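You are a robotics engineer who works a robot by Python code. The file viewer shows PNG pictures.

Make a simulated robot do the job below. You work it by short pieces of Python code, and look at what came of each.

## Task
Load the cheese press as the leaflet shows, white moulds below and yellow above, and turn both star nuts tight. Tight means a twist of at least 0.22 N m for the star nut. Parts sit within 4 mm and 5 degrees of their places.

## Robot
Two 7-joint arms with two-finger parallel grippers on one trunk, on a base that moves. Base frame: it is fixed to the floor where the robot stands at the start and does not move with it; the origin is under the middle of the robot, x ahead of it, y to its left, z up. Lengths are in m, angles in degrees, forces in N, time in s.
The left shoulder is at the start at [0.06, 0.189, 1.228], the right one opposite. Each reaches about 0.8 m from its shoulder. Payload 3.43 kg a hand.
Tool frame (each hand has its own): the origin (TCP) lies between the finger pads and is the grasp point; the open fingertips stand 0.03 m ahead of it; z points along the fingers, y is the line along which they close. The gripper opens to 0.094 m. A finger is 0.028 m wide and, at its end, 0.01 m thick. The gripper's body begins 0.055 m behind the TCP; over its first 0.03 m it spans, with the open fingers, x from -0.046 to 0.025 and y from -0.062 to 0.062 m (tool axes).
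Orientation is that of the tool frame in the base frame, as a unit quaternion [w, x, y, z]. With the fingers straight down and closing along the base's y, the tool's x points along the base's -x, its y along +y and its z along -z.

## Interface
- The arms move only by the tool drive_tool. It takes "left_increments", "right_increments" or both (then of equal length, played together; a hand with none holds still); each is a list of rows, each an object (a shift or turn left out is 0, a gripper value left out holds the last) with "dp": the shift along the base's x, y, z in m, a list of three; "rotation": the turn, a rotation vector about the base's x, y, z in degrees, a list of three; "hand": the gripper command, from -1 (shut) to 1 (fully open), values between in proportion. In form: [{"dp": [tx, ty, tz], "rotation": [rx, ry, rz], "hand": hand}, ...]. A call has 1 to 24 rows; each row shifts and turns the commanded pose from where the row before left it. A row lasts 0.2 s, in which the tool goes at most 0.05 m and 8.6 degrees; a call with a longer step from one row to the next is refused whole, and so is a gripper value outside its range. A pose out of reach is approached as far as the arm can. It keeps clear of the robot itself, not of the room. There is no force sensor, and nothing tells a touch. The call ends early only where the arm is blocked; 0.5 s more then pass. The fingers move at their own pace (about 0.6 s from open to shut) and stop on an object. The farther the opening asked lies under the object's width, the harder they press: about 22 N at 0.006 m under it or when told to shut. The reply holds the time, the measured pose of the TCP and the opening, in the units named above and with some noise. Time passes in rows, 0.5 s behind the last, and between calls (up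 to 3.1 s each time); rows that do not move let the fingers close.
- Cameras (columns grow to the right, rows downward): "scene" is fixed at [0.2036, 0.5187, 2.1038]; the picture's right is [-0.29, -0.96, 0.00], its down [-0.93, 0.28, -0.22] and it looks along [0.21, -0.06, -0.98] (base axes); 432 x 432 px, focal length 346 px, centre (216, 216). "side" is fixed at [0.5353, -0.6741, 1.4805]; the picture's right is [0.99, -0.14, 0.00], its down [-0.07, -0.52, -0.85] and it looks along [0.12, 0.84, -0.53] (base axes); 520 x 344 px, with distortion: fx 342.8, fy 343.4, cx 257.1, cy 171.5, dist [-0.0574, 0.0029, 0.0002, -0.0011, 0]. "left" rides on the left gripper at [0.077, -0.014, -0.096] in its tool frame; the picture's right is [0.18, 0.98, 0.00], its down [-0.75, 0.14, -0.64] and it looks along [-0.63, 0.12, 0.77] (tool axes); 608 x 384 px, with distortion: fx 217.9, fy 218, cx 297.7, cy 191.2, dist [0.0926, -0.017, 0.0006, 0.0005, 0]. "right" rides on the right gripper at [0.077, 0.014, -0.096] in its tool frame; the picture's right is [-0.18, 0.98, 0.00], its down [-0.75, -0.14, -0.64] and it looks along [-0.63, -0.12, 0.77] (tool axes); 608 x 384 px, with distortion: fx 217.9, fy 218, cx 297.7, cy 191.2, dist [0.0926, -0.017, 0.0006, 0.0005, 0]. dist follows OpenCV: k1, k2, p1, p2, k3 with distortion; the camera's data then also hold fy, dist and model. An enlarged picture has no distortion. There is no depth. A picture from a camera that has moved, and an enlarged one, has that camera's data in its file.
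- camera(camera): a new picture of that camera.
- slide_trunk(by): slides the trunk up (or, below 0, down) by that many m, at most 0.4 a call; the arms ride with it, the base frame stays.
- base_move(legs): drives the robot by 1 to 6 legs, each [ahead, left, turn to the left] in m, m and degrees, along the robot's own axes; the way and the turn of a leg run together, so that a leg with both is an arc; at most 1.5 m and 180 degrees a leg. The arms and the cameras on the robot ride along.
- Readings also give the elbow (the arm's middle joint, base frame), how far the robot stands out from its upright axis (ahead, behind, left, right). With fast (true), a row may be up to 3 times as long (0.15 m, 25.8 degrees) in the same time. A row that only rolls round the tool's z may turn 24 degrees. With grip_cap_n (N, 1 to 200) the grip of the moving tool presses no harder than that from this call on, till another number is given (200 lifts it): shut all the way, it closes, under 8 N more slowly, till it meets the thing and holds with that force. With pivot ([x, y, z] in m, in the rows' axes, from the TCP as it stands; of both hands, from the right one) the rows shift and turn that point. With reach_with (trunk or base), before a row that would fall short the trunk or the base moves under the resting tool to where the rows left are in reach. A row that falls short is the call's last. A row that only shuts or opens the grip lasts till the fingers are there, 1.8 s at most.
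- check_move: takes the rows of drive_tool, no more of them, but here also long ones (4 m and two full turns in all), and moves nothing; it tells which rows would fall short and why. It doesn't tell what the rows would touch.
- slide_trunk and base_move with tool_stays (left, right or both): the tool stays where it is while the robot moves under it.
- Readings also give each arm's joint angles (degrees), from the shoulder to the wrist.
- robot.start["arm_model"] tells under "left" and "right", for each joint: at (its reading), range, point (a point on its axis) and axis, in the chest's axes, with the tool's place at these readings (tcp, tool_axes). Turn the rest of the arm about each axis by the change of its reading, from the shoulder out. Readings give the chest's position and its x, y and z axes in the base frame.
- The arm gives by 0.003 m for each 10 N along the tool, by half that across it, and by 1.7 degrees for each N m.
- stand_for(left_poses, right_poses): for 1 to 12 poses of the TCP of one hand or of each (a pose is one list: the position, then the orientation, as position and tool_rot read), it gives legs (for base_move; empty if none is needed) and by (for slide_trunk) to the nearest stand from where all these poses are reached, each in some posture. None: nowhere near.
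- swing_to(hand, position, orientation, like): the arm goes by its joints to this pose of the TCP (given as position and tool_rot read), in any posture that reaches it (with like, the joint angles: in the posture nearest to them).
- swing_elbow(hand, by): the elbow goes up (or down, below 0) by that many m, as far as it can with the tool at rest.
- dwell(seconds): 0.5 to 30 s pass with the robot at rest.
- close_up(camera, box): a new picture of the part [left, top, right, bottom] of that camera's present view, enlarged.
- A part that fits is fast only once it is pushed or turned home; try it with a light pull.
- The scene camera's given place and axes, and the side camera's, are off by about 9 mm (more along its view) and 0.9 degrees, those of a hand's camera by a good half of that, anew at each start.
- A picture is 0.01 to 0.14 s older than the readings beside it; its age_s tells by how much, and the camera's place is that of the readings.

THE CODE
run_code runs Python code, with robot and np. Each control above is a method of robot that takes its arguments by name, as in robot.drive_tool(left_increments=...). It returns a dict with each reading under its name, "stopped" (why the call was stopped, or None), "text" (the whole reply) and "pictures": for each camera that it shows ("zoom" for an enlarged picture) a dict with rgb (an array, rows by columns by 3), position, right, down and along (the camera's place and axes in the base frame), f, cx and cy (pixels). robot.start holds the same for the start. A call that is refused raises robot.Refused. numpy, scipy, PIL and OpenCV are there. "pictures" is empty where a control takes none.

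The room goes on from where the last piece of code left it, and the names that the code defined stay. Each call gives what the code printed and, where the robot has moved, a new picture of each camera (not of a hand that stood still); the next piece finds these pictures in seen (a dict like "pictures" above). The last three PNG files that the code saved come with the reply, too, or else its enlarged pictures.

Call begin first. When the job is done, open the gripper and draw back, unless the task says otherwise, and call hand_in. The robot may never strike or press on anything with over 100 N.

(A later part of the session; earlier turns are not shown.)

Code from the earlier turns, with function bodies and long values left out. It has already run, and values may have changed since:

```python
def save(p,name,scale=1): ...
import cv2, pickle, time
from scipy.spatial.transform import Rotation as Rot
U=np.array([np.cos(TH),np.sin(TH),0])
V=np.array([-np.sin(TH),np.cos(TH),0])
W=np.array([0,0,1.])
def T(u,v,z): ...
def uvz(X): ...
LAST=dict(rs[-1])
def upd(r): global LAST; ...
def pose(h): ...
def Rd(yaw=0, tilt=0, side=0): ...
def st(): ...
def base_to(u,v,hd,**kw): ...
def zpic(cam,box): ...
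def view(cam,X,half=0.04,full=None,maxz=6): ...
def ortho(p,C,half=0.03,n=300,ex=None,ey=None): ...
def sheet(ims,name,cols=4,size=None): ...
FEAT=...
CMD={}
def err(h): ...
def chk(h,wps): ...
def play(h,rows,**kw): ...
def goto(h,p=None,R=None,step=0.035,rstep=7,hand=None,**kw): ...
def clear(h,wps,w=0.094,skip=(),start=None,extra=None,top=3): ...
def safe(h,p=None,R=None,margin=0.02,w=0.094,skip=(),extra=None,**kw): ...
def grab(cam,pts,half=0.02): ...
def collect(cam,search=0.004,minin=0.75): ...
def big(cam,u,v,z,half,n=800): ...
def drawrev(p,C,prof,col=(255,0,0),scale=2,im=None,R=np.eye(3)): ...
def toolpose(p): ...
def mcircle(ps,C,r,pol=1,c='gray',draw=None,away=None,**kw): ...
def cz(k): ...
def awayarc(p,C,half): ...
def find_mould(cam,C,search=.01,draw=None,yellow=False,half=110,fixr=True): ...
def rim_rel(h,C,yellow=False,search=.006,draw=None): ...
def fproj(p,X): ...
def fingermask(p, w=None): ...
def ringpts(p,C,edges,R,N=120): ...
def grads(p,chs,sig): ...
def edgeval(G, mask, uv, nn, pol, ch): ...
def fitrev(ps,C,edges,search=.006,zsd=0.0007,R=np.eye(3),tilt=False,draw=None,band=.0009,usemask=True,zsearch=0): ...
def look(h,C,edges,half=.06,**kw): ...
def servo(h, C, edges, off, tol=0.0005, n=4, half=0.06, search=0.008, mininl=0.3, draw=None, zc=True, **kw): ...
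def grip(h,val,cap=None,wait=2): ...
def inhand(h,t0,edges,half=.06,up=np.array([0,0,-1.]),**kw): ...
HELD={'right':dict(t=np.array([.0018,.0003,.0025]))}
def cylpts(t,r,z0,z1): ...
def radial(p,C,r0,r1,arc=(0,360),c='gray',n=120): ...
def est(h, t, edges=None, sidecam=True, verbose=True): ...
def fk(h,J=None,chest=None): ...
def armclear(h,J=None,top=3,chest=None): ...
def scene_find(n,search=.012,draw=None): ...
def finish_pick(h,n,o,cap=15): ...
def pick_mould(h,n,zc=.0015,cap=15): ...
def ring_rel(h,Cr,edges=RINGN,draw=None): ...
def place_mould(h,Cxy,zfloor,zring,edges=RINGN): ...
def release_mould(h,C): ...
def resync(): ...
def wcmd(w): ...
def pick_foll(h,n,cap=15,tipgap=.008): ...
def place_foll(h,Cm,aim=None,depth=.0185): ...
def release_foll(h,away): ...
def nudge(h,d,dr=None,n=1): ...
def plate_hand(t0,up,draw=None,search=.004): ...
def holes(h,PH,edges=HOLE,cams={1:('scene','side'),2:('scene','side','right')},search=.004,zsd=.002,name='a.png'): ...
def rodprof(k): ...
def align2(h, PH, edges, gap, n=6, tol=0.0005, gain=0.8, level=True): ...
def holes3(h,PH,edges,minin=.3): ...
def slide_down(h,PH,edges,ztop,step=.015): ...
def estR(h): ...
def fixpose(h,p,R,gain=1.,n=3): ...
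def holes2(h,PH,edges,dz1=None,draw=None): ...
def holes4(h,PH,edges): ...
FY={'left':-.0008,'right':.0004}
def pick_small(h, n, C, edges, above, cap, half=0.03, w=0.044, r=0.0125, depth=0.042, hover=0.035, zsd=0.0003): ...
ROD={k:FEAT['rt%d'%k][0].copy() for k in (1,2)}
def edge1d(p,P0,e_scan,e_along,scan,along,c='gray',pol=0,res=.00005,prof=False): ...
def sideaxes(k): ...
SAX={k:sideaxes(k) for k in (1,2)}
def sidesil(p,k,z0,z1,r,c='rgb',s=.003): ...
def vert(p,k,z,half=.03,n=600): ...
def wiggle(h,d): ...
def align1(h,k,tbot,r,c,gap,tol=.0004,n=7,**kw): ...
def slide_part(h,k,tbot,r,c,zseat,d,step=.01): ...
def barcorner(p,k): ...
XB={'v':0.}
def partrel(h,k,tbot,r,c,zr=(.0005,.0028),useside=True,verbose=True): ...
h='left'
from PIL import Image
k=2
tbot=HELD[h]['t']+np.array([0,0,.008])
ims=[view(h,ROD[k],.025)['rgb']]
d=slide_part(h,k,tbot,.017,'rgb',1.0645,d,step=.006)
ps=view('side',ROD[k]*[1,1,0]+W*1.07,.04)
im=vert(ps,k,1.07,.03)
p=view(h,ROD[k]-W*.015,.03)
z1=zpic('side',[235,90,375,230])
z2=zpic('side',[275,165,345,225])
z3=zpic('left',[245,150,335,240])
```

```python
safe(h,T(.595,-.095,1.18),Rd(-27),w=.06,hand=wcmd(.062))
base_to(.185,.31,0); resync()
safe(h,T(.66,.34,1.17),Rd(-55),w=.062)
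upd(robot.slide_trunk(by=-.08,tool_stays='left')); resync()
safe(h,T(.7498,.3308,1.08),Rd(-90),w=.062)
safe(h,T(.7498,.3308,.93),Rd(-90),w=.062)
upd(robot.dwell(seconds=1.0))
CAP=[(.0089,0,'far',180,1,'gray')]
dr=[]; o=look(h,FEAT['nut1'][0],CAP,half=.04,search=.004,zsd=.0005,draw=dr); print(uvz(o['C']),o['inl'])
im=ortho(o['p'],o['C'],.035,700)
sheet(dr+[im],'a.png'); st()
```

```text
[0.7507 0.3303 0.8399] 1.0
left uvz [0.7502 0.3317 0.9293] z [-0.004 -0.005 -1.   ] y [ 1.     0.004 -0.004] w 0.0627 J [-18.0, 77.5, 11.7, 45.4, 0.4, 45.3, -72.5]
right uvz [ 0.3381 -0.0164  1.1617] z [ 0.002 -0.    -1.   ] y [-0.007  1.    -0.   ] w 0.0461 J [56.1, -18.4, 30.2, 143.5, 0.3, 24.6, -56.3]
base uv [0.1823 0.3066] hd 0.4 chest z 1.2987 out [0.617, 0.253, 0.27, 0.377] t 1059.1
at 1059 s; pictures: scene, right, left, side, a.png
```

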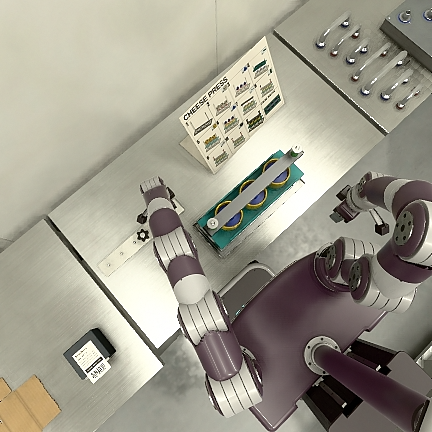

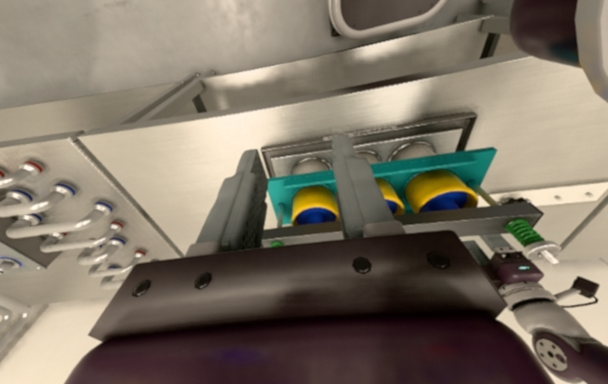

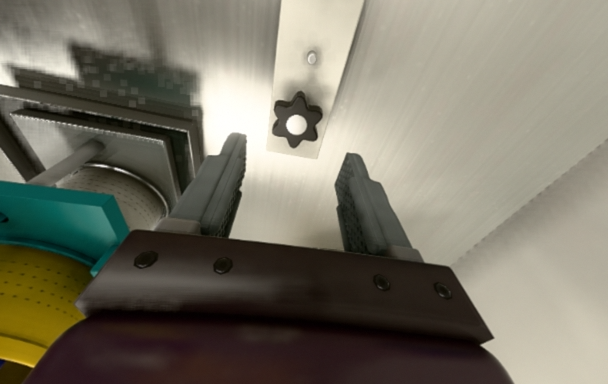

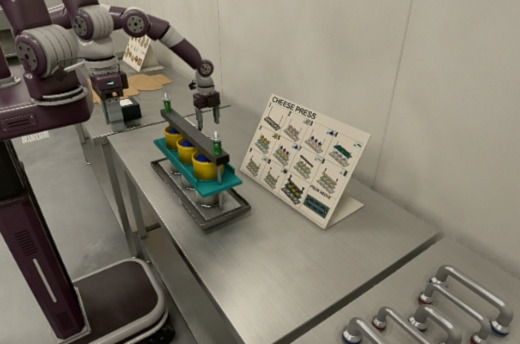

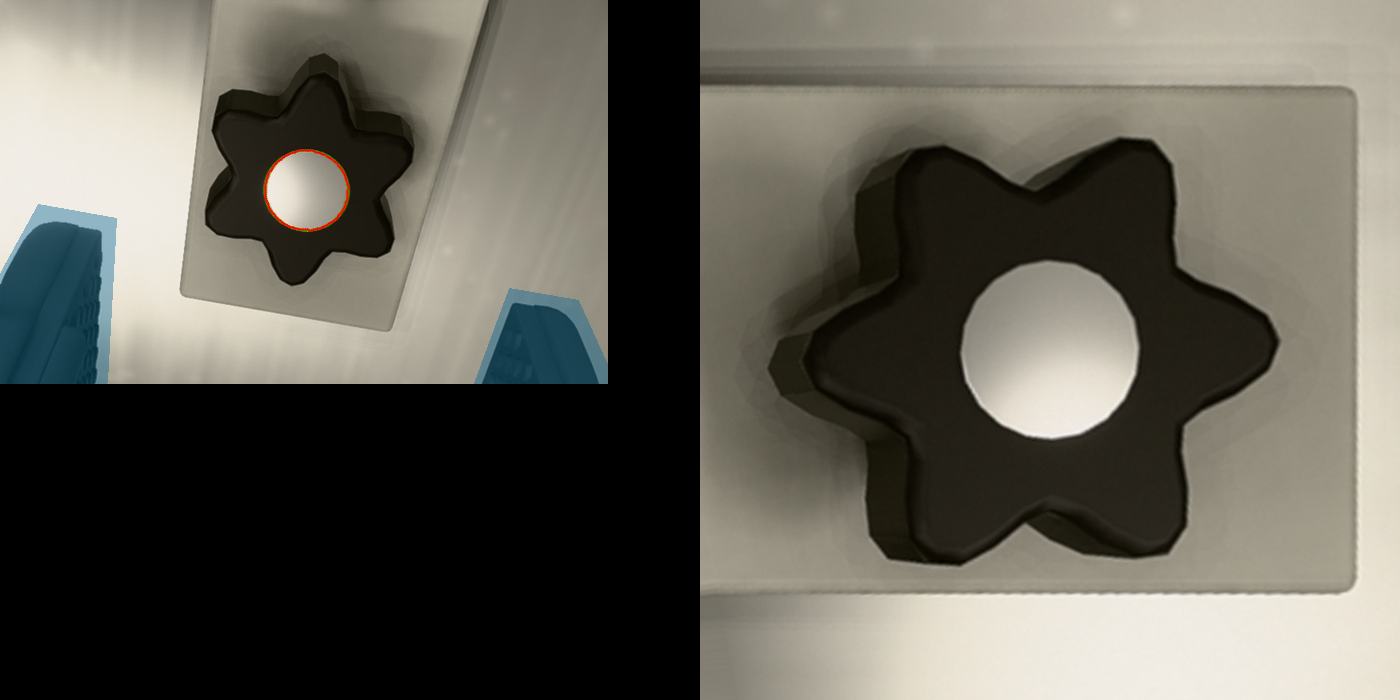

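```python
def starang(p,C,zoff=-.001,dbg=False,R=np.eye(3)):
    # angle (deg, table frame, from U toward V, mod 60) of a lobe, from the dark silhouette
    rr=np.array([.0238,.0232,.0205,.0175,.0155]); aa=np.array([0,5,12,21,30.])
    th=np.arange(0,360,1.); rad=np.interp(np.abs((th+30)%60-30),aa,rr)
    g=cv2.cvtColor(p['rgb'],cv2.COLOR_RGB2GRAY).astype(np.float32); fm=fingermask(p)>0
    def sil(a):
        m=np.zeros(g.shape,np.uint8); t=np.radians(th+a)
        P=(np.outer(rad*np.cos(t),U)+np.outer(rad*np.sin(t),V))
        for z in np.linspace(zoff,zoff-.0145,8):
            cv2.fillPoly(m,[np.round(fproj(p,C+(P+W*z)@R.T)*16).astype(np.int32)],1,cv2.LINE_8,4)
        return m>0
    A=np.arange(0,60,2.); S=[sil(a) for a in A]; un=np.any(S,0)&~np.all(S,0)&~fm
    thr=cv2.threshold(g[un].astype(np.uint8),0,255,cv2.THRESH_OTSU)[0]; dk=np.clip((thr-g)/15,-1,1)
    sc=np.array([(dk*(2.*s-1))[un].mean() for s in S]); a0=A[sc.argmax()]
    A2=a0+np.arange(-3,3.1,.5); s2=np.array([(dk*(2.*sil(a)-1))[un].mean() for a in A2]); c=np.polyfit(A2-a0,s2,2); a=a0+np.clip(-c[1]/2/c[0],-3,3)
    if dbg is not False:
        im=p['rgb'].copy(); cs,_=cv2.findContours(sil(a).astype(np.uint8),cv2.RETR_EXTERNAL,cv2.CHAIN_APPROX_NONE); cv2.drawContours(im,cs,-1,(255,0,0),1); dbg.append(im)
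    return a%60,float(s2.max())
dr=[]; a,q=starang(o['p'],o['C'],dbg=dr); print(a,q)
sheet(dr,'b.png')
# closing axis (yaw -90 -> along U) lies 30 deg from a lobe
yaw=-90+((a-30+30)%60-30); print(yaw)
C=np.r_[o['C'][:2],.8402]
print(clear(h,[(C+W*.05,Rd(yaw)),(C+W*.009,Rd(yaw))],.062,skip=('nut1',),top=5), chk(h,[(C+W*.05,Rd(yaw)),(C+W*.009,Rd(yaw))])['text'])
```

```text
32.45084135190726 0.7177291467619242
-87.54915864809274
[('strip', 0.0122), ('table', 0.0192), ('peg5', 0.0247), ('peg4', 0.0391), ('base', 0.0557)] every row is in reach
at 1059 s; pictures: scene, side, b.png
```

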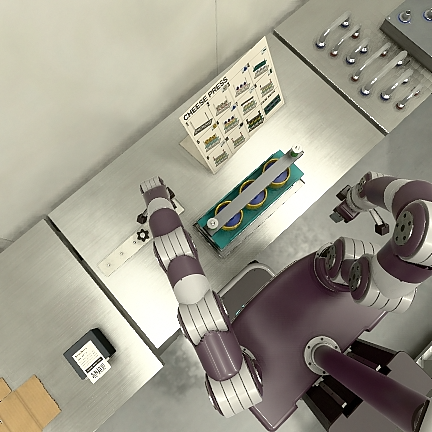

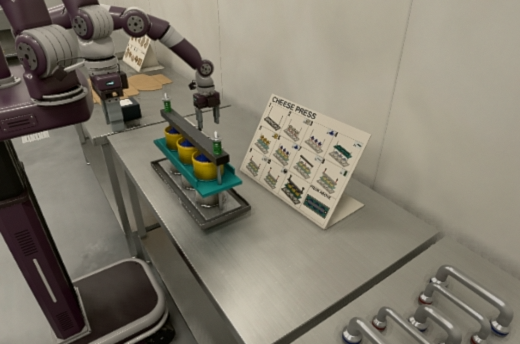

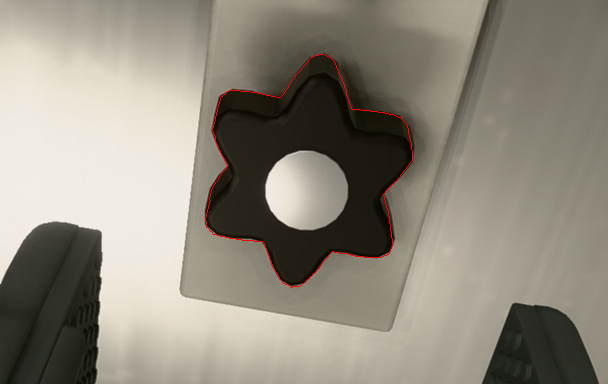

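```python
print(FY)
goto(h,CMD[h][0]-W*.025,Rd(yaw),step=.015)
pick_small(h,'nut1',C,CAP,.009,12,half=.035,w=.062,r=.024,depth=.033,hover=.04,zsd=.0005); st()
```

```text
{'left': -0.0008, 'right': 0.0004}
  servo [  0.24   0.01 -15.46] inl 1.0 at [0.7503 0.3293 0.8387]
  servo [-0.64 -0.08 -0.36] inl 1.0 at [0.7499 0.3299 0.8386]
near grasp [ 0.58 -0.28 -3.87] 1.0
at grasp [0.41 0.27 0.16] 1.0 [ 0.5  1.9 -0.9]
width 0.0467
in hand [ 0.0002 -0.0004  0.0088] [-0.0009 -0.0005  0.0088] 1.0 0.0467
left uvz [0.7504 0.3311 0.8733] z [ 0.001 -0.002 -1.   ] y [0.999 0.042 0.001] w 0.0467 J [-18.1, 90.9, 7.3, 35.0, 0.0, 46.6, -69.8]
right uvz [ 0.3381 -0.0164  1.1617] z [ 0.002 -0.    -1.   ] y [-0.007  1.    -0.   ] w 0.0461 J [56.1, -18.4, 30.2, 143.5, 0.3, 24.6, -56.3]
base uv [0.1823 0.3066] hd 0.4 chest z 1.2992 out [0.617, 0.253, 0.271, 0.377] t 1066.4
at 1066 s; pictures: scene, left, side, a.png
```

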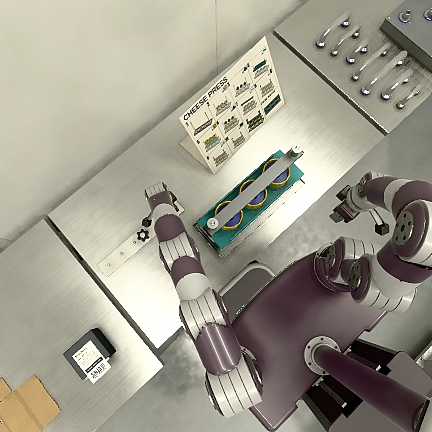

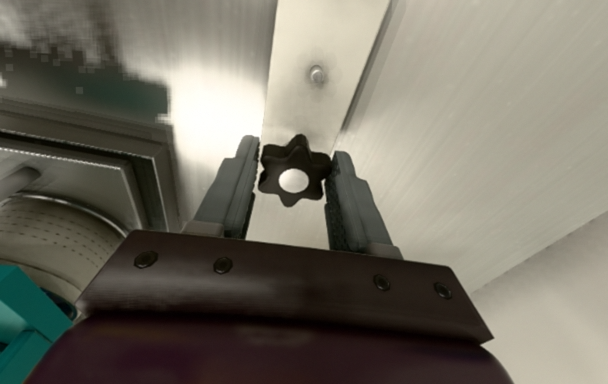

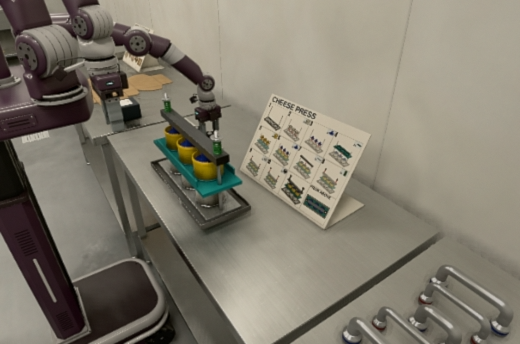

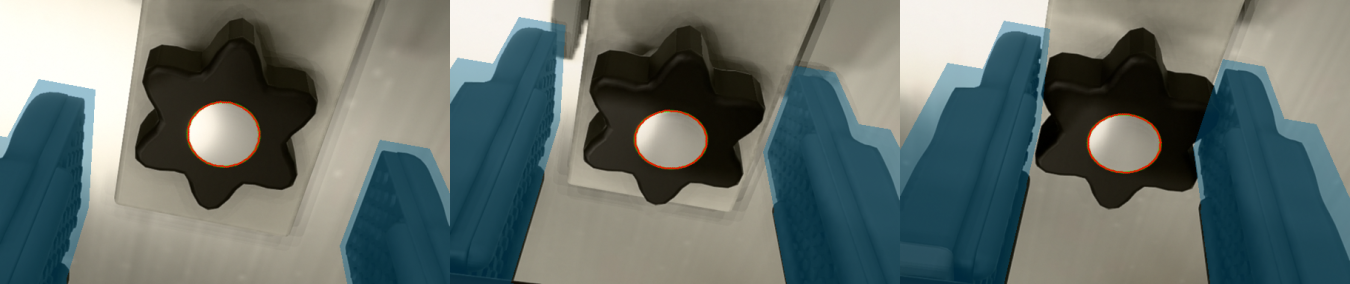

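```python
ex=HELD[h]['ex']
goto(h,CMD[h][0]+W*.05,step=.02)
safe(h,T(.74,.335,1.10),Rd(yaw),w=.047,extra=ex)
upd(robot.slide_trunk(by=.08)); resync()
safe(h,T(.60,.27,1.25),Rd(-19),w=.047,extra=ex)
dr=[]; o=inhand(h,HELD[h]['t'],CAP,half=.035,search=.003,zsd=.001,draw=dr,up=HELD[h]['up']); print(o['t'],o['inl'])
a,q=starang(o['p'],o['C'],dbg=dr); print(a,q)
im=ortho(o['p'],o['C'],.035,700,ex=o['tR'][:,1],ey=-o['tR'][:,0])
ps=view('side',o['C']-W*.02,.05); e=ps['right']
im2=ortho(ps,o['C']-W*.015,.035,700,ex=SAX[1][0],ey=-W)
sheet([im,im2],'a.png'); sheet(dr,'b.png'); st()
```

```text
[-0.0006 -0.0006  0.0084] 1.0
41.385770630480835 0.9040349278637808
left uvz [0.5998 0.2709 1.251 ] z [ 0.006 -0.002 -1.   ] y [ 0.321  0.947 -0.   ] w 0.0467 J [-32.4, 23.1, 20.0, 89.5, 0.0, 47.1, 13.3]
right uvz [ 0.3375 -0.0172  1.2408] z [ 0.002 -0.    -1.   ] y [-0.007  1.    -0.   ] w 0.0461 J [56.1, -17.8, 28.2, 144.3, 0.2, 25.2, -56.3]
base uv [0.1823 0.3066] hd 0.4 chest z 1.3757 out [0.468, 0.253, 0.278, 0.378] t 1074.0
at 1074 s; pictures: scene, right, left, side, a.png, b.png
```

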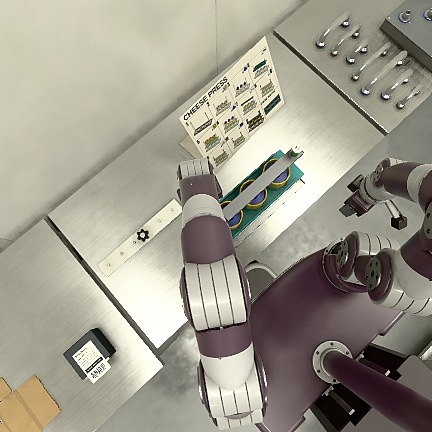

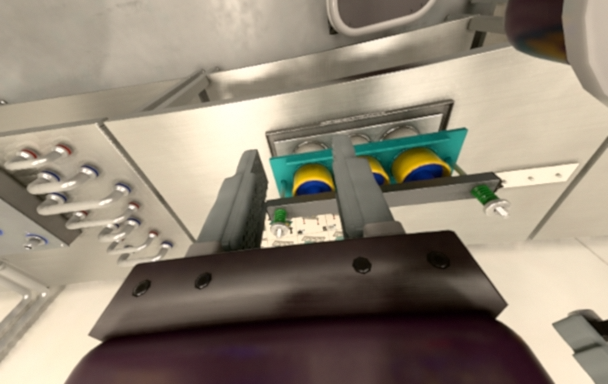

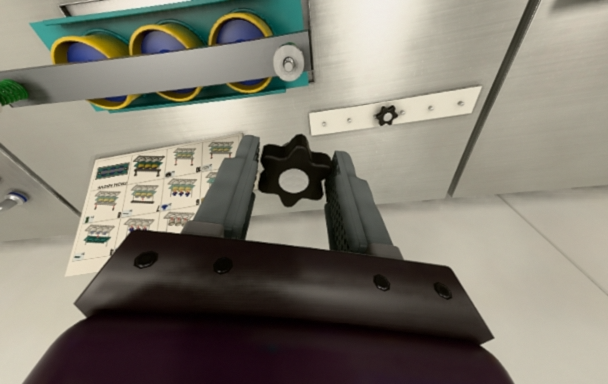

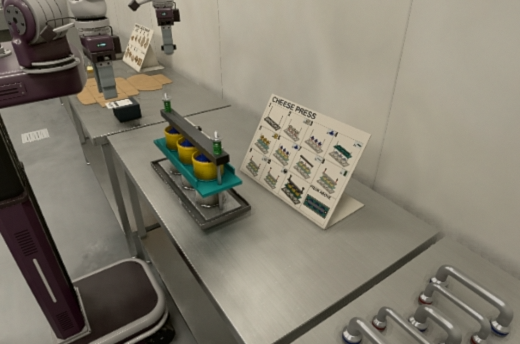

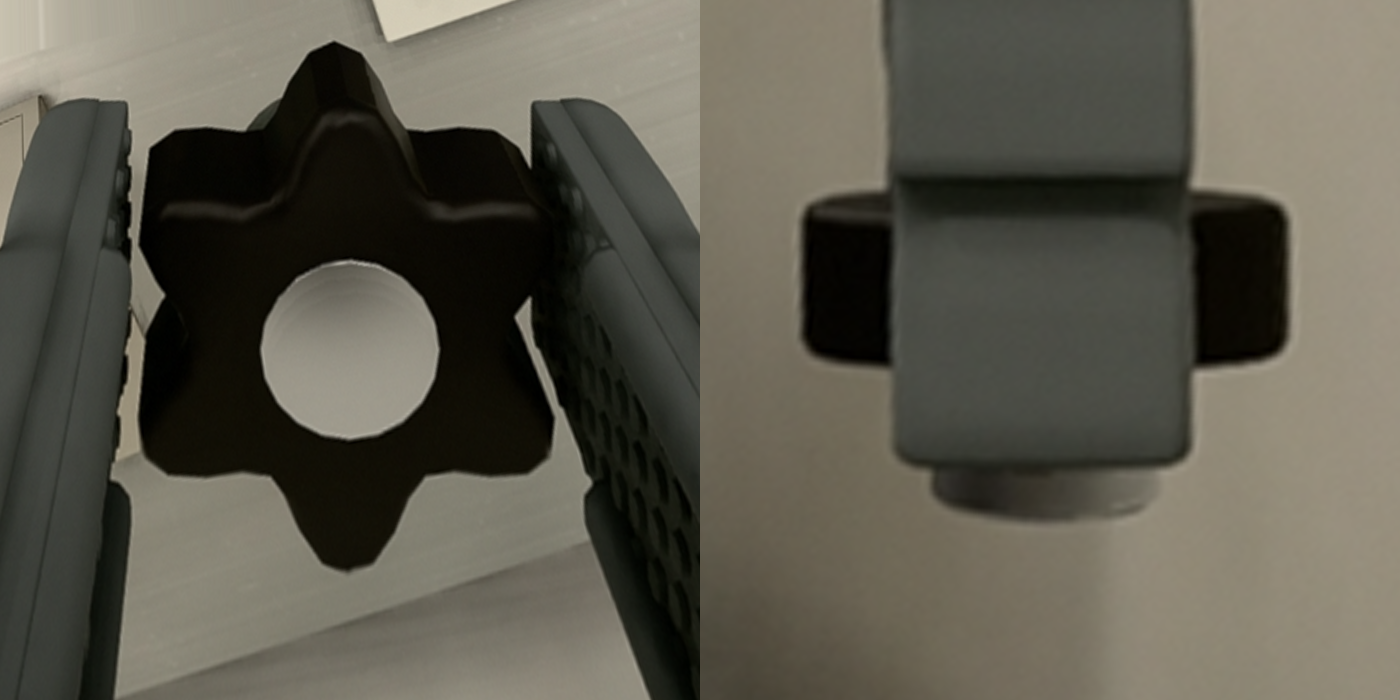

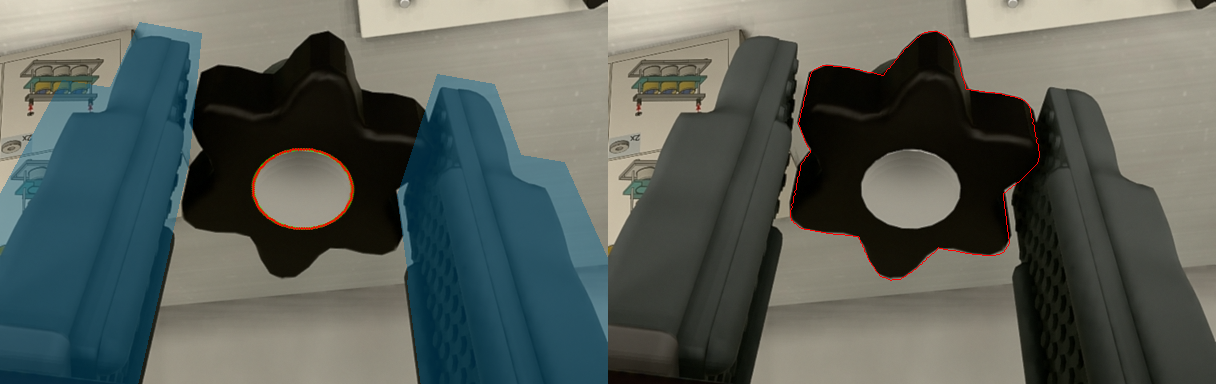

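```python
k=1; HELD[h]['t']=np.array([-.0007,-.0006,.0086]); tbot=HELD[h]['t']+np.array([0,0,.030]); XB['v']=0
R=Rd(-19); goto(h,ROD[k]+W*.05-R@tbot,R,step=.025); goto(h,ROD[k]+W*.016-R@tbot,R,step=.012)
d=align1(h,k,tbot,.0242,'gray',.010,zr=(.018,.025),tol=.0004,n=5)
ps=view('side',ROD[k]*[1,1,0]+W*1.10,.04)
im=vert(ps,k,1.10,.03)
p=view(h,ROD[k],.04)
sheet([im,p['rgb']],'a.png'); st()
```

```text
x -0.32 (own 0.10) y -1.81 side -0.42 r 24.35 q 4.25 gap 15.5 q [9.6 6.1] err [-0.2  1.6 -0.2]
  x 0.05 (own 0.48) y 0.02 side 0.00 r 24.38 q 3.68 gap 11.1 q [9.8 6.4] err [ 0.7  1.2 -1.3]
left uvz [0.5687 0.2674 1.1382] z [ 0.005 -0.004 -1.   ] y [ 0.323  0.946 -0.002] w 0.0467 J [-35.2, 30.0, 29.0, 92.1, 0.0, 28.4, 16.0]
right uvz [ 0.3375 -0.0173  1.2408] z [ 0.002 -0.    -1.   ] y [-0.007  1.    -0.   ] w 0.0461 J [56.1, -17.8, 28.2, 144.3, 0.2, 25.2, -56.3]
base uv [0.1823 0.3066] hd 0.4 chest z 1.3757 out [0.437, 0.253, 0.279, 0.378] t 1078.0
at 1078 s; pictures: scene, left, side, a.png
```

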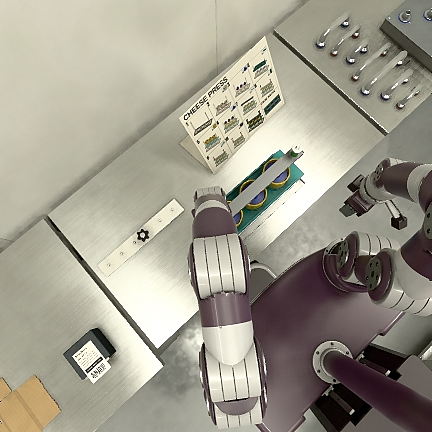

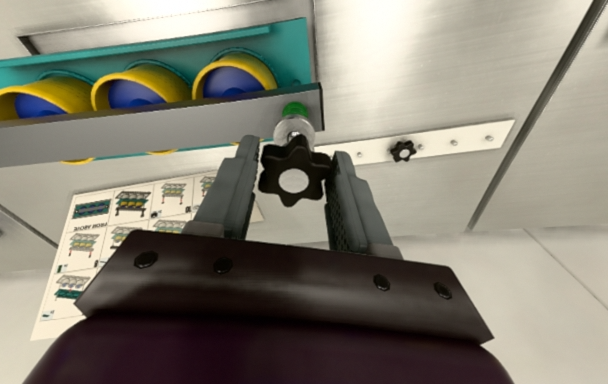

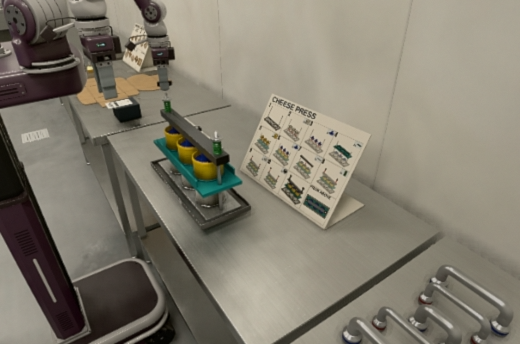

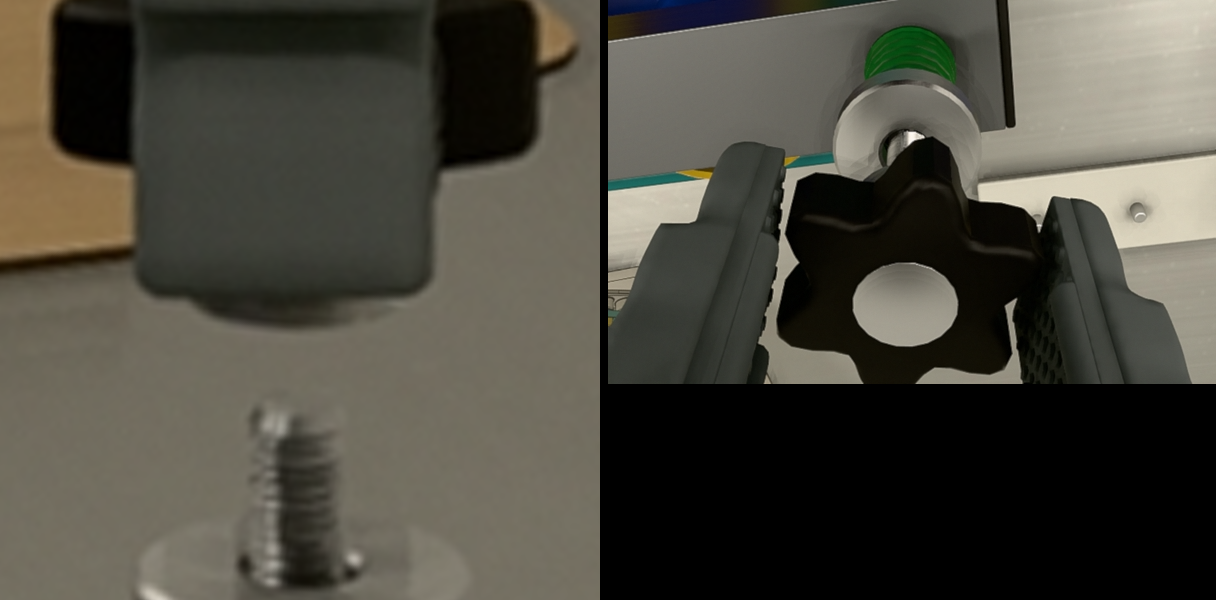

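```python
def yawof(R):
    y=R[:,1]; return np.degrees(np.arctan2(-(y@U),y@V))
def J7(h): 
    ks=[k_ for k_ in LAST if 'joint' in k_ and h in k_]; return LAST[ks[0]][6]
def roll(h,deg,dz=0,t=None,step=8,dxy=np.zeros(3),**kw):
    t=np.zeros(3) if t is None else np.array([t[0],t[1],0]); n=int(max(1,np.ceil(abs(deg)/step))); p,R=CMD[h]; rows=[]
    Rz=Rot.from_rotvec([0,0,np.radians(deg/n)]).as_matrix()
    for i in range(n):
        R1=Rz@R; rows.append(dict(dp=(R@t-R1@t+W*dz/n+dxy/n).tolist(),rotation=[0,0,deg/n])); R=R1
    return play(h,rows,**kw)
def starx(k,z0,z1):
    # centre of the star (or hub) along the side picture's horizontal, relative to the rod
    ps=view('side',ROD[k]*[1,1,0]+W*(z0+z1)/2,.04); return ps
print([k_ for k_ in LAST]); t=HELD[h]['t']
ims=[]
for dg in [90,60,-150,-90,-60]:
    roll(h,dg,t=t); p_,R_=pose(h); X=est(h,tbot,verbose=False)
    print(round(yawof(R_),1),J7(h),(uvz(X-ROD[k])*1000).round(2),(uvz(p_+R_@tbot-ROD[k])*1000).round(2),uvz(R_[:,2]),err(h)[1].round(2))
    ims.append(vert(view('side',ROD[k]*[1,1,0]+W*1.105,.04),k,1.105,.03,n=600))
sheet(ims,'a.png',cols=3); st()
```

```text
['stopped', 'text', 'time_s', 'left_position', 'left_tool_rot', 'left_gripper_width', 'left_joint angles', 'left_elbow', 'right_position', 'right_tool_rot', 'right_gripper_width', 'right_joint angles', 'right_elbow', "left joints allow a turn about the tool's z of", 'trunk travel left (down, up)', 'robot x, y, heading', 'stands out', 'chest position', 'chest axes', 'pictures']
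71.1 107.0 [-2.24 -0.39 11.07] [-0.98 -0.07 12.08] [ 0.0006  0.0089 -1.    ] [ 0.51 -0.03  0.13]
131.2 166.3 [-1.96  0.02 12.84] [-1.33  0.8  13.38] [-0.0024  0.0068 -1.    ] [0.39 0.13 0.22]
-18.7 16.4 [-1.87 -0.85 12.08] [-1.67 -0.61 12.48] [ 0.0056 -0.0023 -1.    ] [-0.13 -0.32  0.28]
-109.0 -74.4 [-2.08 -2.1  12.21] [-1.75  0.88 11.48] [-0.0037 -0.0015 -1.    ] [-0.09  0.21  0.05]
-168.5 -134.3 [-2.52 -1.56 12.35] [-0.72 -0.64 12.38] [-0.0104 -0.0027 -0.9999] [-0.15  0.6   0.49]
left uvz [0.5695 0.2655 1.1397] z [-0.01  -0.003 -1.   ] y [ 0.199 -0.98   0.001] w 0.0467 J [-35.2, 30.0, 29.9, 90.4, 0.7, 30.1, -134.3]
right uvz [ 0.3375 -0.0174  1.2408] z [ 0.002 -0.    -1.   ] y [-0.007  1.    -0.   ] w 0.0461 J [56.1, -17.8, 28.2, 144.3, 0.2, 25.2, -56.3]
base uv [0.1823 0.3066] hd 0.4 chest z 1.3757 out [0.486, 0.253, 0.279, 0.378] t 1091.7
at 1092 s; pictures: scene, left, side, a.png
```

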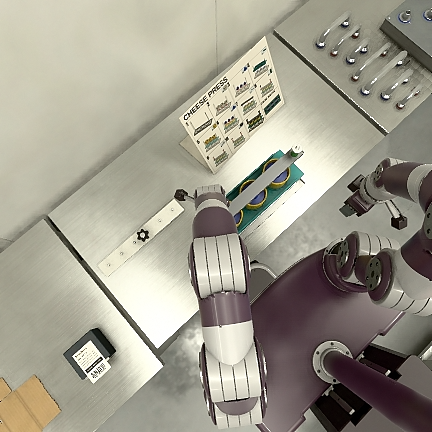

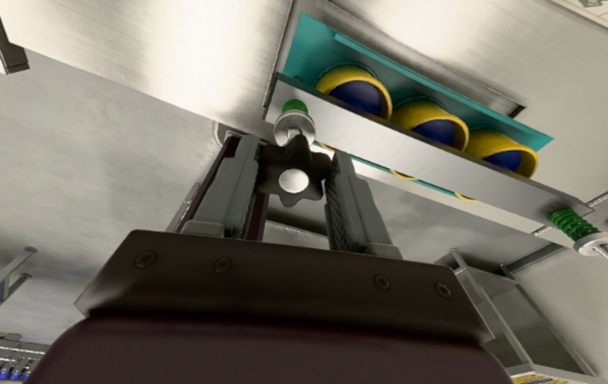

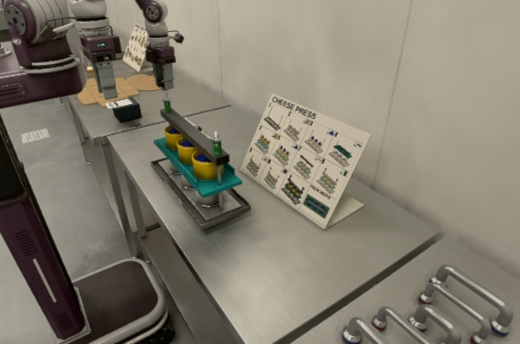

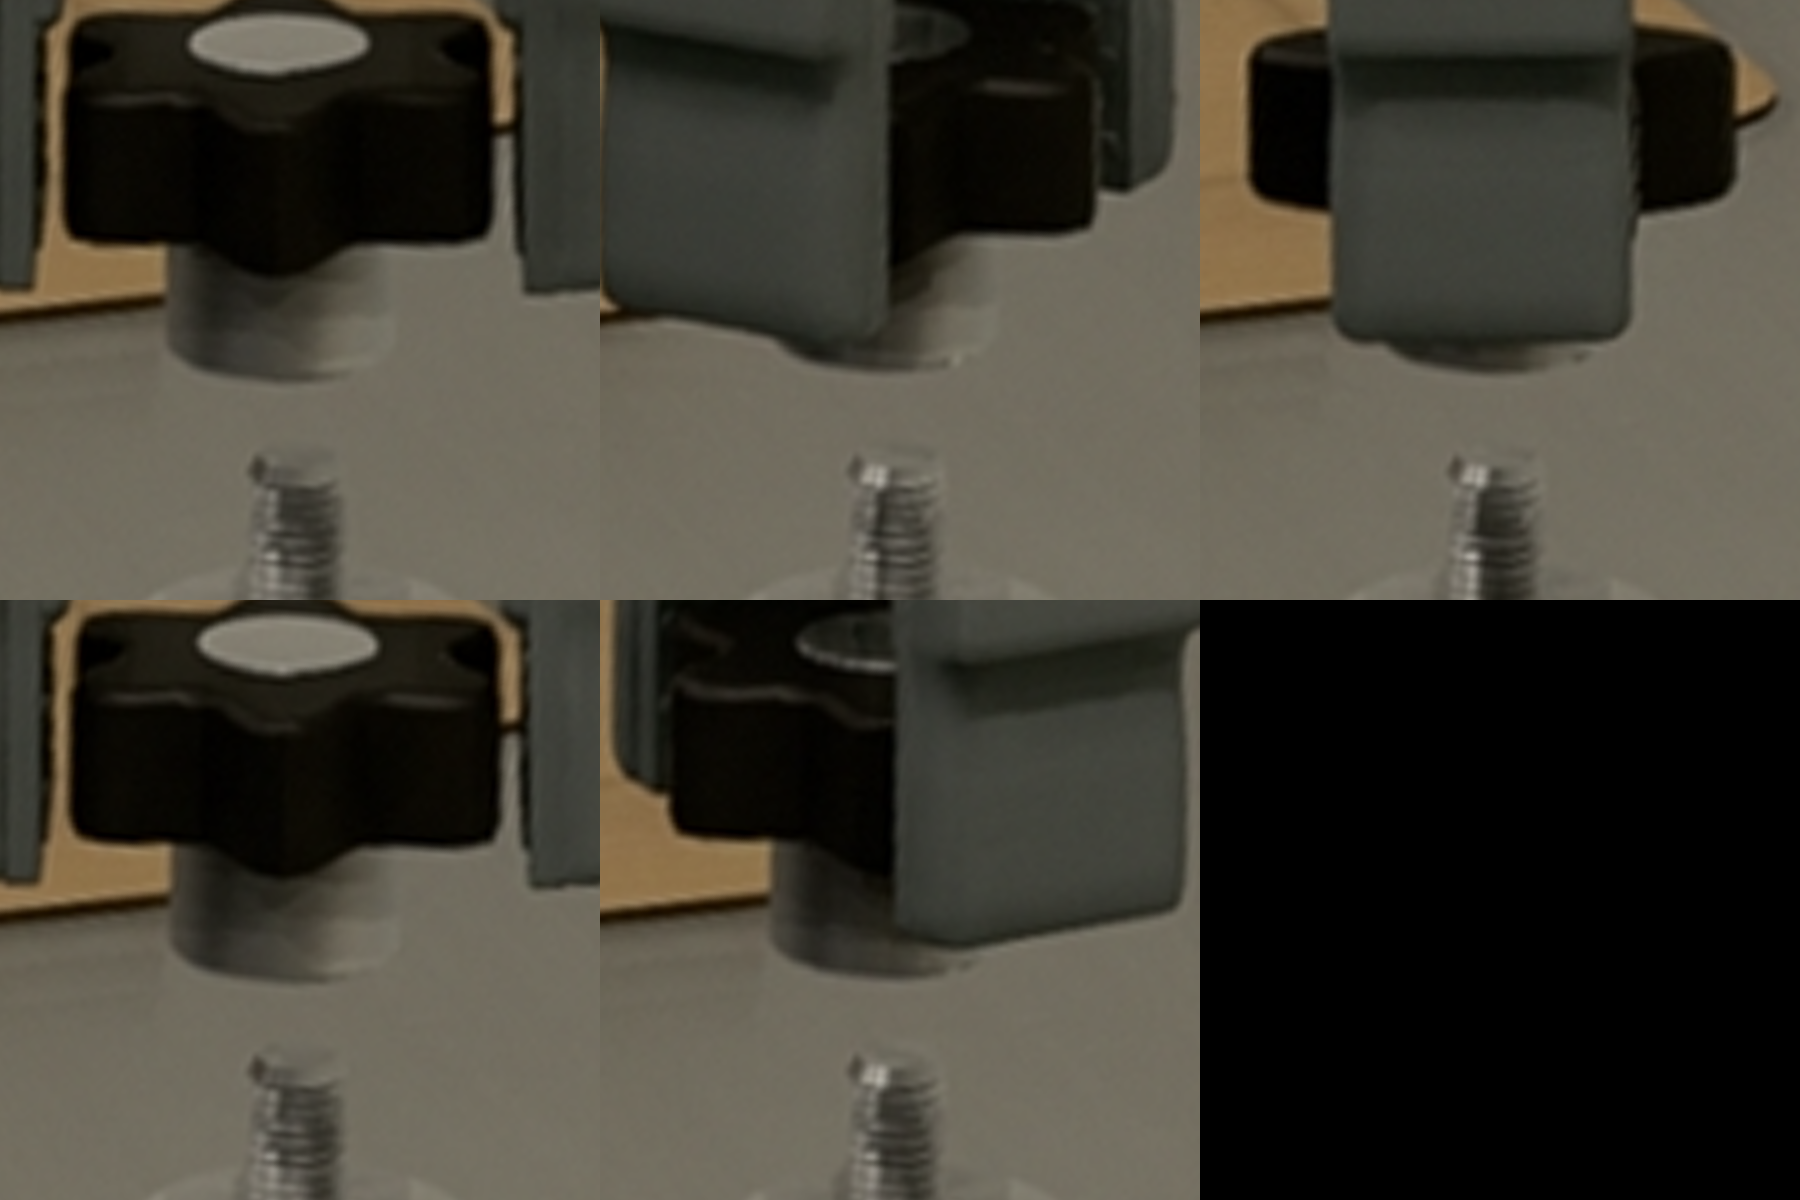

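```python
roll(h,150,t=t); tbot=HELD[h]['t']+np.array([0,0,.029])
nudge(h,-W*.005,n=3)
kw=dict(zr=(.017,.024))
d=align1(h,k,tbot,.0243,'gray',.003,tol=.0004,n=7,**kw)
def capz(k):
    # height of the star's tips in the side picture
    ps=view('side',ROD[k]*[1,1,0]+W*1.105,.04); return ps
ims=[]
if np.linalg.norm(d[:2])<.0007:
  for i in range(5):
    nudge(h,d*[.5,.5,0]-W*.0018,n=2); d=partrel(h,k,tbot,.0243,'gray',**kw)
    o=inhand(h,HELD[h]['t'],CAP,half=.03,search=.003,zsd=.001,up=HELD[h]['up']); print('    cmd z %.4f'%CMD[h][0][2],(o['t']*1000).round(2))
    ims.append(vert(view('side',ROD[k]*[1,1,0]+W*1.095,.04),k,1.095,.03,n=500))
    if err(h)[0][2]>2.2: break
sheet(ims,'a.png',cols=3); st()
```

```text
x 0.25 (own 0.52) y 0.43 side 0.28 r 24.40 q 4.84 gap 7.4 q [9.6 5.8] err [-1.1  1.2 -0.9]
  x -0.45 (own -0.15) y 0.14 side -0.45 r 24.38 q 4.70 gap 4.4 q [10.   6.2] err [ 0.4  0.8 -0.2]
  x 0.18 (own 0.57) y 0.32 side 0.15 r 24.38 q 4.52 gap 4.5 q [10.   6.3] err [1.5 0.5 1.6]
  x 0.38 (own 0.42) y -0.50 side 0.45 r 24.38 q 5.17 gap 3.1 q [10.4  6.4] err [0.5 2.5 0.1]
  x 0.29 (own 0.41) y 0.34 side 0.30 r 24.38 q 5.29 gap 3.0 q [10.5  6.4] err [-1.   1.5 -0.1]
  x 0.22 (own 0.39) y 0.20 side 0.20 r 24.38 q 5.22 gap 2.8 q [9.9 6.1] err [-1.1  1.4 -0.3]
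  x 0.80 (own 1.03) y 0.05 side 0.78 r 24.40 q 4.56 gap 0.7 q [9.9 5.9] err [-0.2  0.6  0.2]
    cmd z 1.1275 [-0.6  -0.6   8.48]
  x 0.47 (own 0.66) y 0.29 side 0.48 r 24.35 q 4.87 gap -0.7 q [9.6 5.8] err [-0.9  0.3 -0.2]
    cmd z 1.1257 [-0.57 -0.6   8.44]
  x -0.42 (own -0.15) y 0.08 side -0.45 r 24.38 q 4.50 gap -2.6 q [9.7 5.9] err [-0.1  1.1  0.2]
    cmd z 1.1239 [-0.57 -0.6   8.44]
  x -0.42 (own -0.57) y 0.14 side -0.32 r 24.40 q 4.40 gap -4.9 q [10.1  6. ] err [-0.8  0.3  0.1]
    cmd z 1.1221 [-0.54 -0.6   8.4 ]
  x 0.30 (own 0.40) y -0.01 side 0.28 r 24.40 q 3.89 gap -6.7 q [9.9 6.2] err [-1.6  0.4 -0.1]
    cmd z 1.1203 [-0.47 -0.68  8.45]
left uvz [0.5673 0.2672 1.1202] z [ 0.005 -0.004 -1.   ] y [ 0.323  0.946 -0.002] w 0.0467 J [-35.2, 31.7, 31.5, 90.0, 0.1, 26.5, 15.9]
right uvz [ 0.3376 -0.0173  1.2408] z [ 0.002 -0.    -1.   ] y [-0.007  1.    -0.   ] w 0.0461 J [56.1, -17.8, 28.2, 144.3, 0.2, 25.2, -56.3]
base uv [0.1823 0.3066] hd 0.4 chest z 1.3757 out [0.437, 0.253, 0.279, 0.378] t 1105.1
at 1105 s; pictures: scene, left, side, a.png
```

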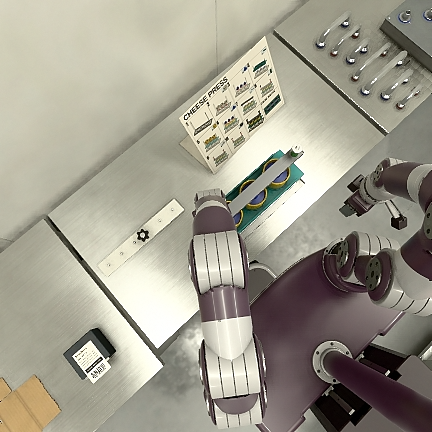

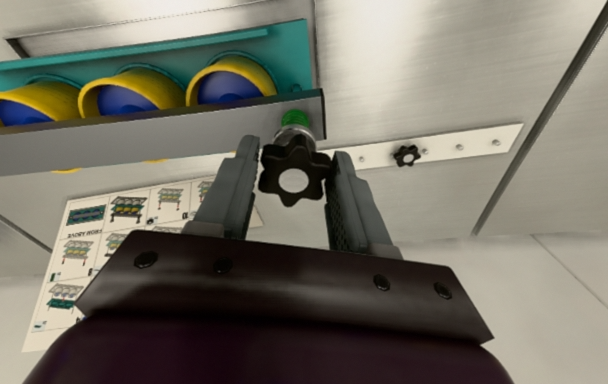

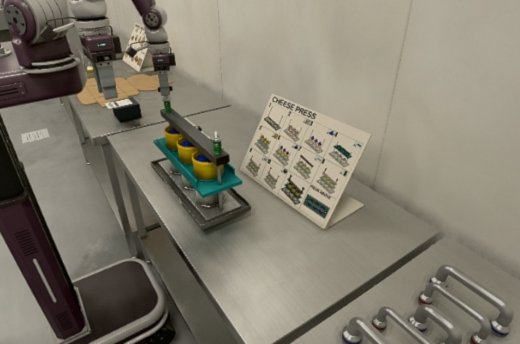

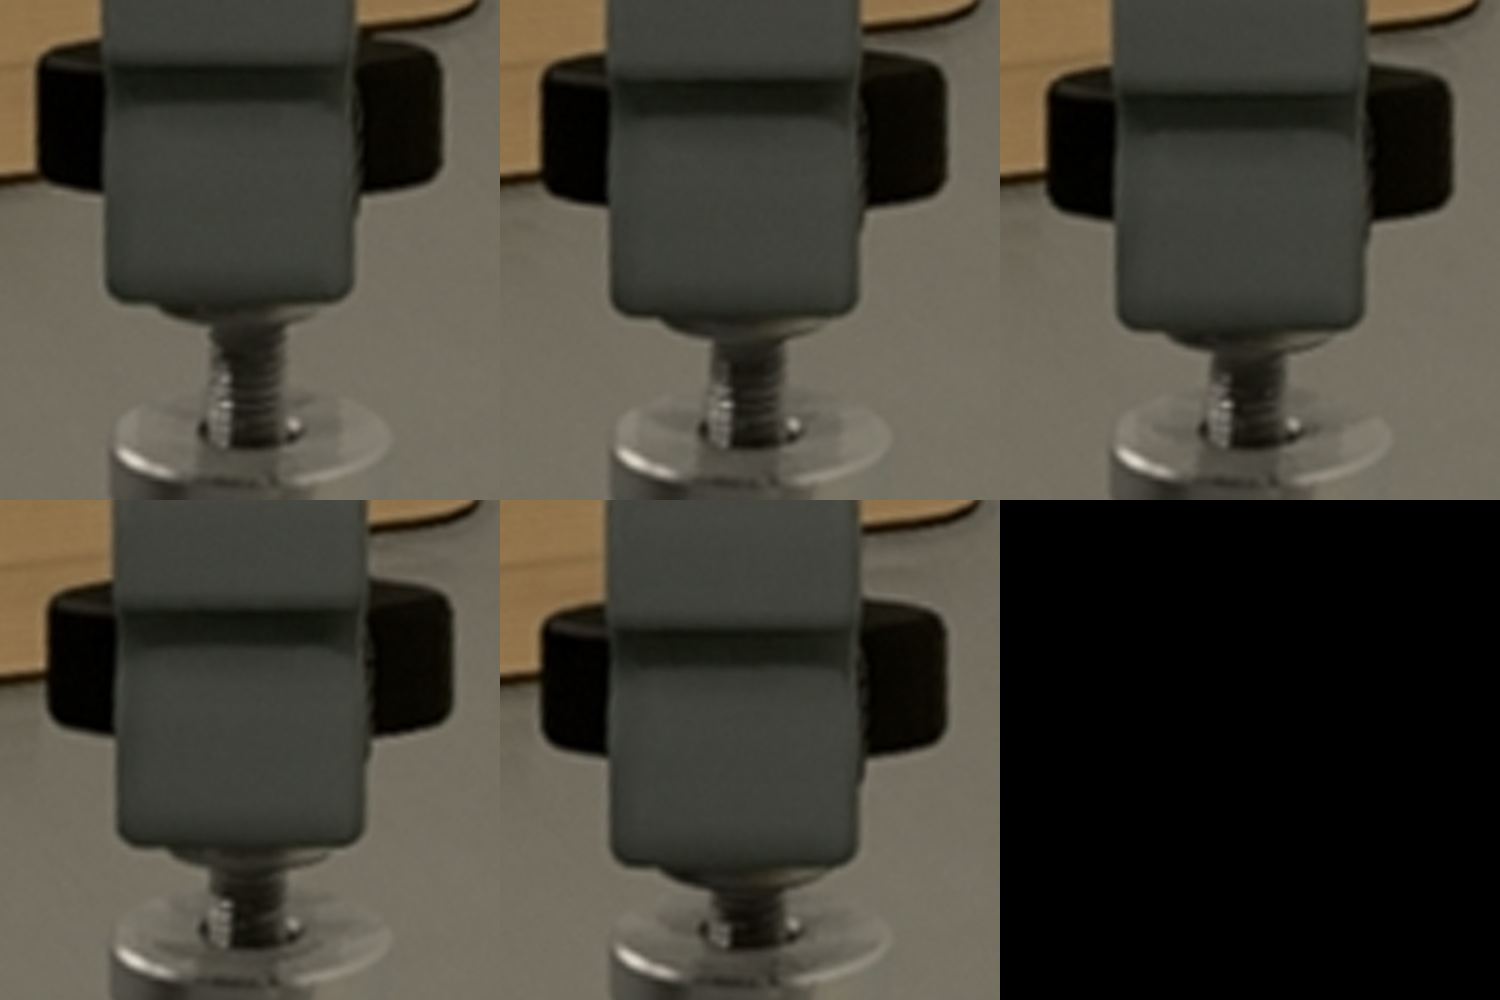

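```python
def starz(k,zc):
    # height of the star's underside at its two tips, from the side picture (hand at the standard yaw)
    ps=view('side',ROD[k]*[1,1,0]+W*(zc-.005),.035); e=SAX[k][0]; C=ROD[k]*[1,1,0]; out=[]
    for s in (-1,1):
        a,q=edge1d(ps,C,W,e,(zc-.005,zc+.005),(s*.019,s*.0215),'gray',prof=True); out.append(a)
    return np.array(out)
ims=[]
for i in range(6):
    print('    star underside',(starz(k,ROD[k][2]-d[2]+.0125)*1000).round(2))
    nudge(h,d*[.5,.5,0]-W*.0015,n=2); d=partrel(h,k,tbot,.0243,'gray',**kw)
    o=inhand(h,HELD[h]['t'],CAP,half=.03,search=.003,zsd=.001,up=HELD[h]['up']); print('    cmd z %.4f'%CMD[h][0][2],(o['t']*1000).round(2))
    ims.append(vert(view('side',ROD[k]*[1,1,0]+W*1.085,.04),k,1.085,.03,n=500))
    if err(h)[0][2]>1.6 or o['t'][2]<.0079: break
print('    star underside',(starz(k,ROD[k][2]-d[2]+.0125)*1000).round(2))
sheet(ims,'a.png',cols=3); st()
```

```text
star underside [1094.65 1095.25]
  x -0.01 (own 0.30) y 0.04 side -0.07 r 24.40 q 4.33 gap -7.3 q [9.5 5.6] err [-0.6  1.   0.3]
    cmd z 1.1188 [-0.9  -0.65  8.97]
    star underside [1093.66 1093.96]
  x -0.08 (own 0.30) y -0.04 side -0.12 r 24.40 q 4.26 gap -7.3 q [9.6 5.7] err [-0.6  1.   1.8]
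    cmd z 1.1173 [-0.88 -0.68  8.93]
    star underside [1093.62 1093.72]
left uvz [0.5685 0.2677 1.1191] z [ 0.003 -0.003 -1.   ] y [ 0.323  0.946 -0.002] w 0.0469 J [-35.2, 32.0, 31.4, 89.7, 0.0, 26.6, 15.9]
right uvz [ 0.3371 -0.017   1.2409] z [ 0.002 -0.    -1.   ] y [-0.007  1.    -0.   ] w 0.0461 J [56.1, -17.8, 28.3, 144.3, 0.2, 25.1, -56.3]
base uv [0.1823 0.3066] hd 0.4 chest z 1.3758 out [0.437, 0.253, 0.279, 0.377] t 1106.0
at 1106 s; pictures: scene, side, a.png
```

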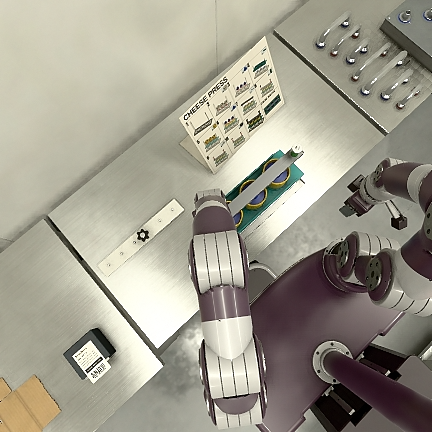

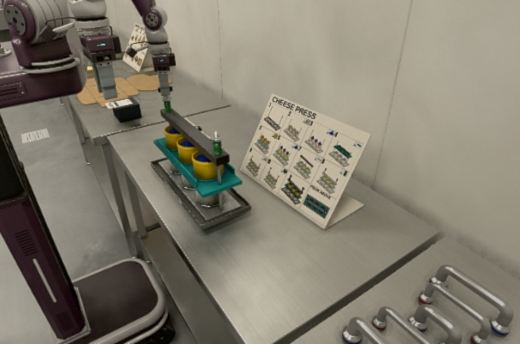

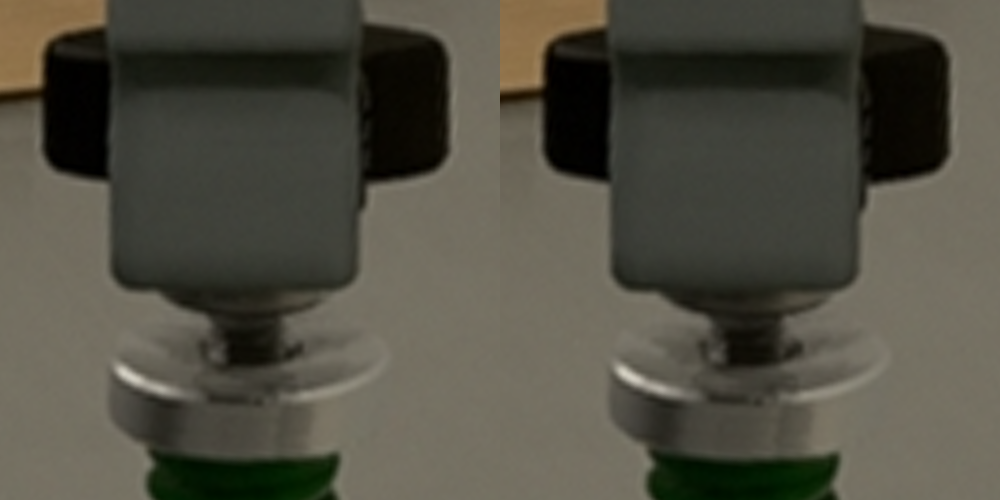

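```python
def nutstate(h,k,draw=False):
    dr=[] if draw is False else draw
    tp,tR=pose(h); C=np.r_[ROD[k][:2],NZ[k]]
    o=look(h,C,CAP,half=.035,search=.004,zsd=.001,draw=None)
    a,q=starang(o['p'],o['C'],dbg=dr if draw is not False else False)
    rel=(a-yawof(o['tR'])+30)%60-30
    print('  cap',(uvz(o['C']-ROD[k]*[1,1,0])*1000).round(1),'t',(o['t']*1000).round(1),'inl %.2f star %.1f rel %.1f q %.2f'%(o['inl'],a,rel,q),'yaw %.1f J7 %.1f w %.4f'%(yawof(pose(h)[1]),J7(h),LAST[h+'_gripper_width']),'err',err(h)[0].round(1),err(h)[1].round(2))
    o.update(a=a,rel=rel); return o
NZ={1:1.1104}
o=nutstate(h,k)
t=np.array([-.0008,-.0007,0])
nudge(h,W*.0005)
for i in range(3):
    roll(h,-60,dz=-.00025,t=t); o=nutstate(h,k)
print('    star underside',(starz(k,1.093)*1000).round(2))
sheet([vert(view('side',ROD[k]*[1,1,0]+W*1.085,.04),k,1.085,.03,n=500),o['p']['rgb']],'a.png')
```

```text
cap [   0.6   -1.3 1110.4] t [-0.6 -0.7  8.6] inl 1.00 star 40.8 rel -0.2 q 0.61 yaw -18.8 J7 15.9 w 0.0469 err [-0.6  1.   1.8] [-0.19 -0.17  0.17]
  cap [   1.1   -1.4 1110.7] t [-1.1 -0.7  9.2] inl 1.00 star 41.1 rel 0.1 q 0.56 yaw -79.1 J7 -45.0 w 0.0469 err [-1.5  1.5  1.8] [-0.25 -0.05 -0.09]
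  cap [  -2.    -2.2 1109.1] t [-1.4 -0.7  9.7] inl 1.00 star 41.7 rel 0.4 q 0.62 yaw -138.6 J7 -104.3 w 0.0469 err [0.1 2.  1.3] [-0.03  0.23  0.4 ]
  cap [  -1.7   -0.3 1109. ] t [-0.9 -0.7  9. ] inl 1.00 star 41.1 rel -0.1 q 0.34 yaw 161.3 J7 -163.6 w 0.0469 err [0.1 2.4 1.8] [0.34 0.23 0.28]
    star underside [1092.55 1093.15]
at 1112 s; pictures: scene, left, side, a.png
```

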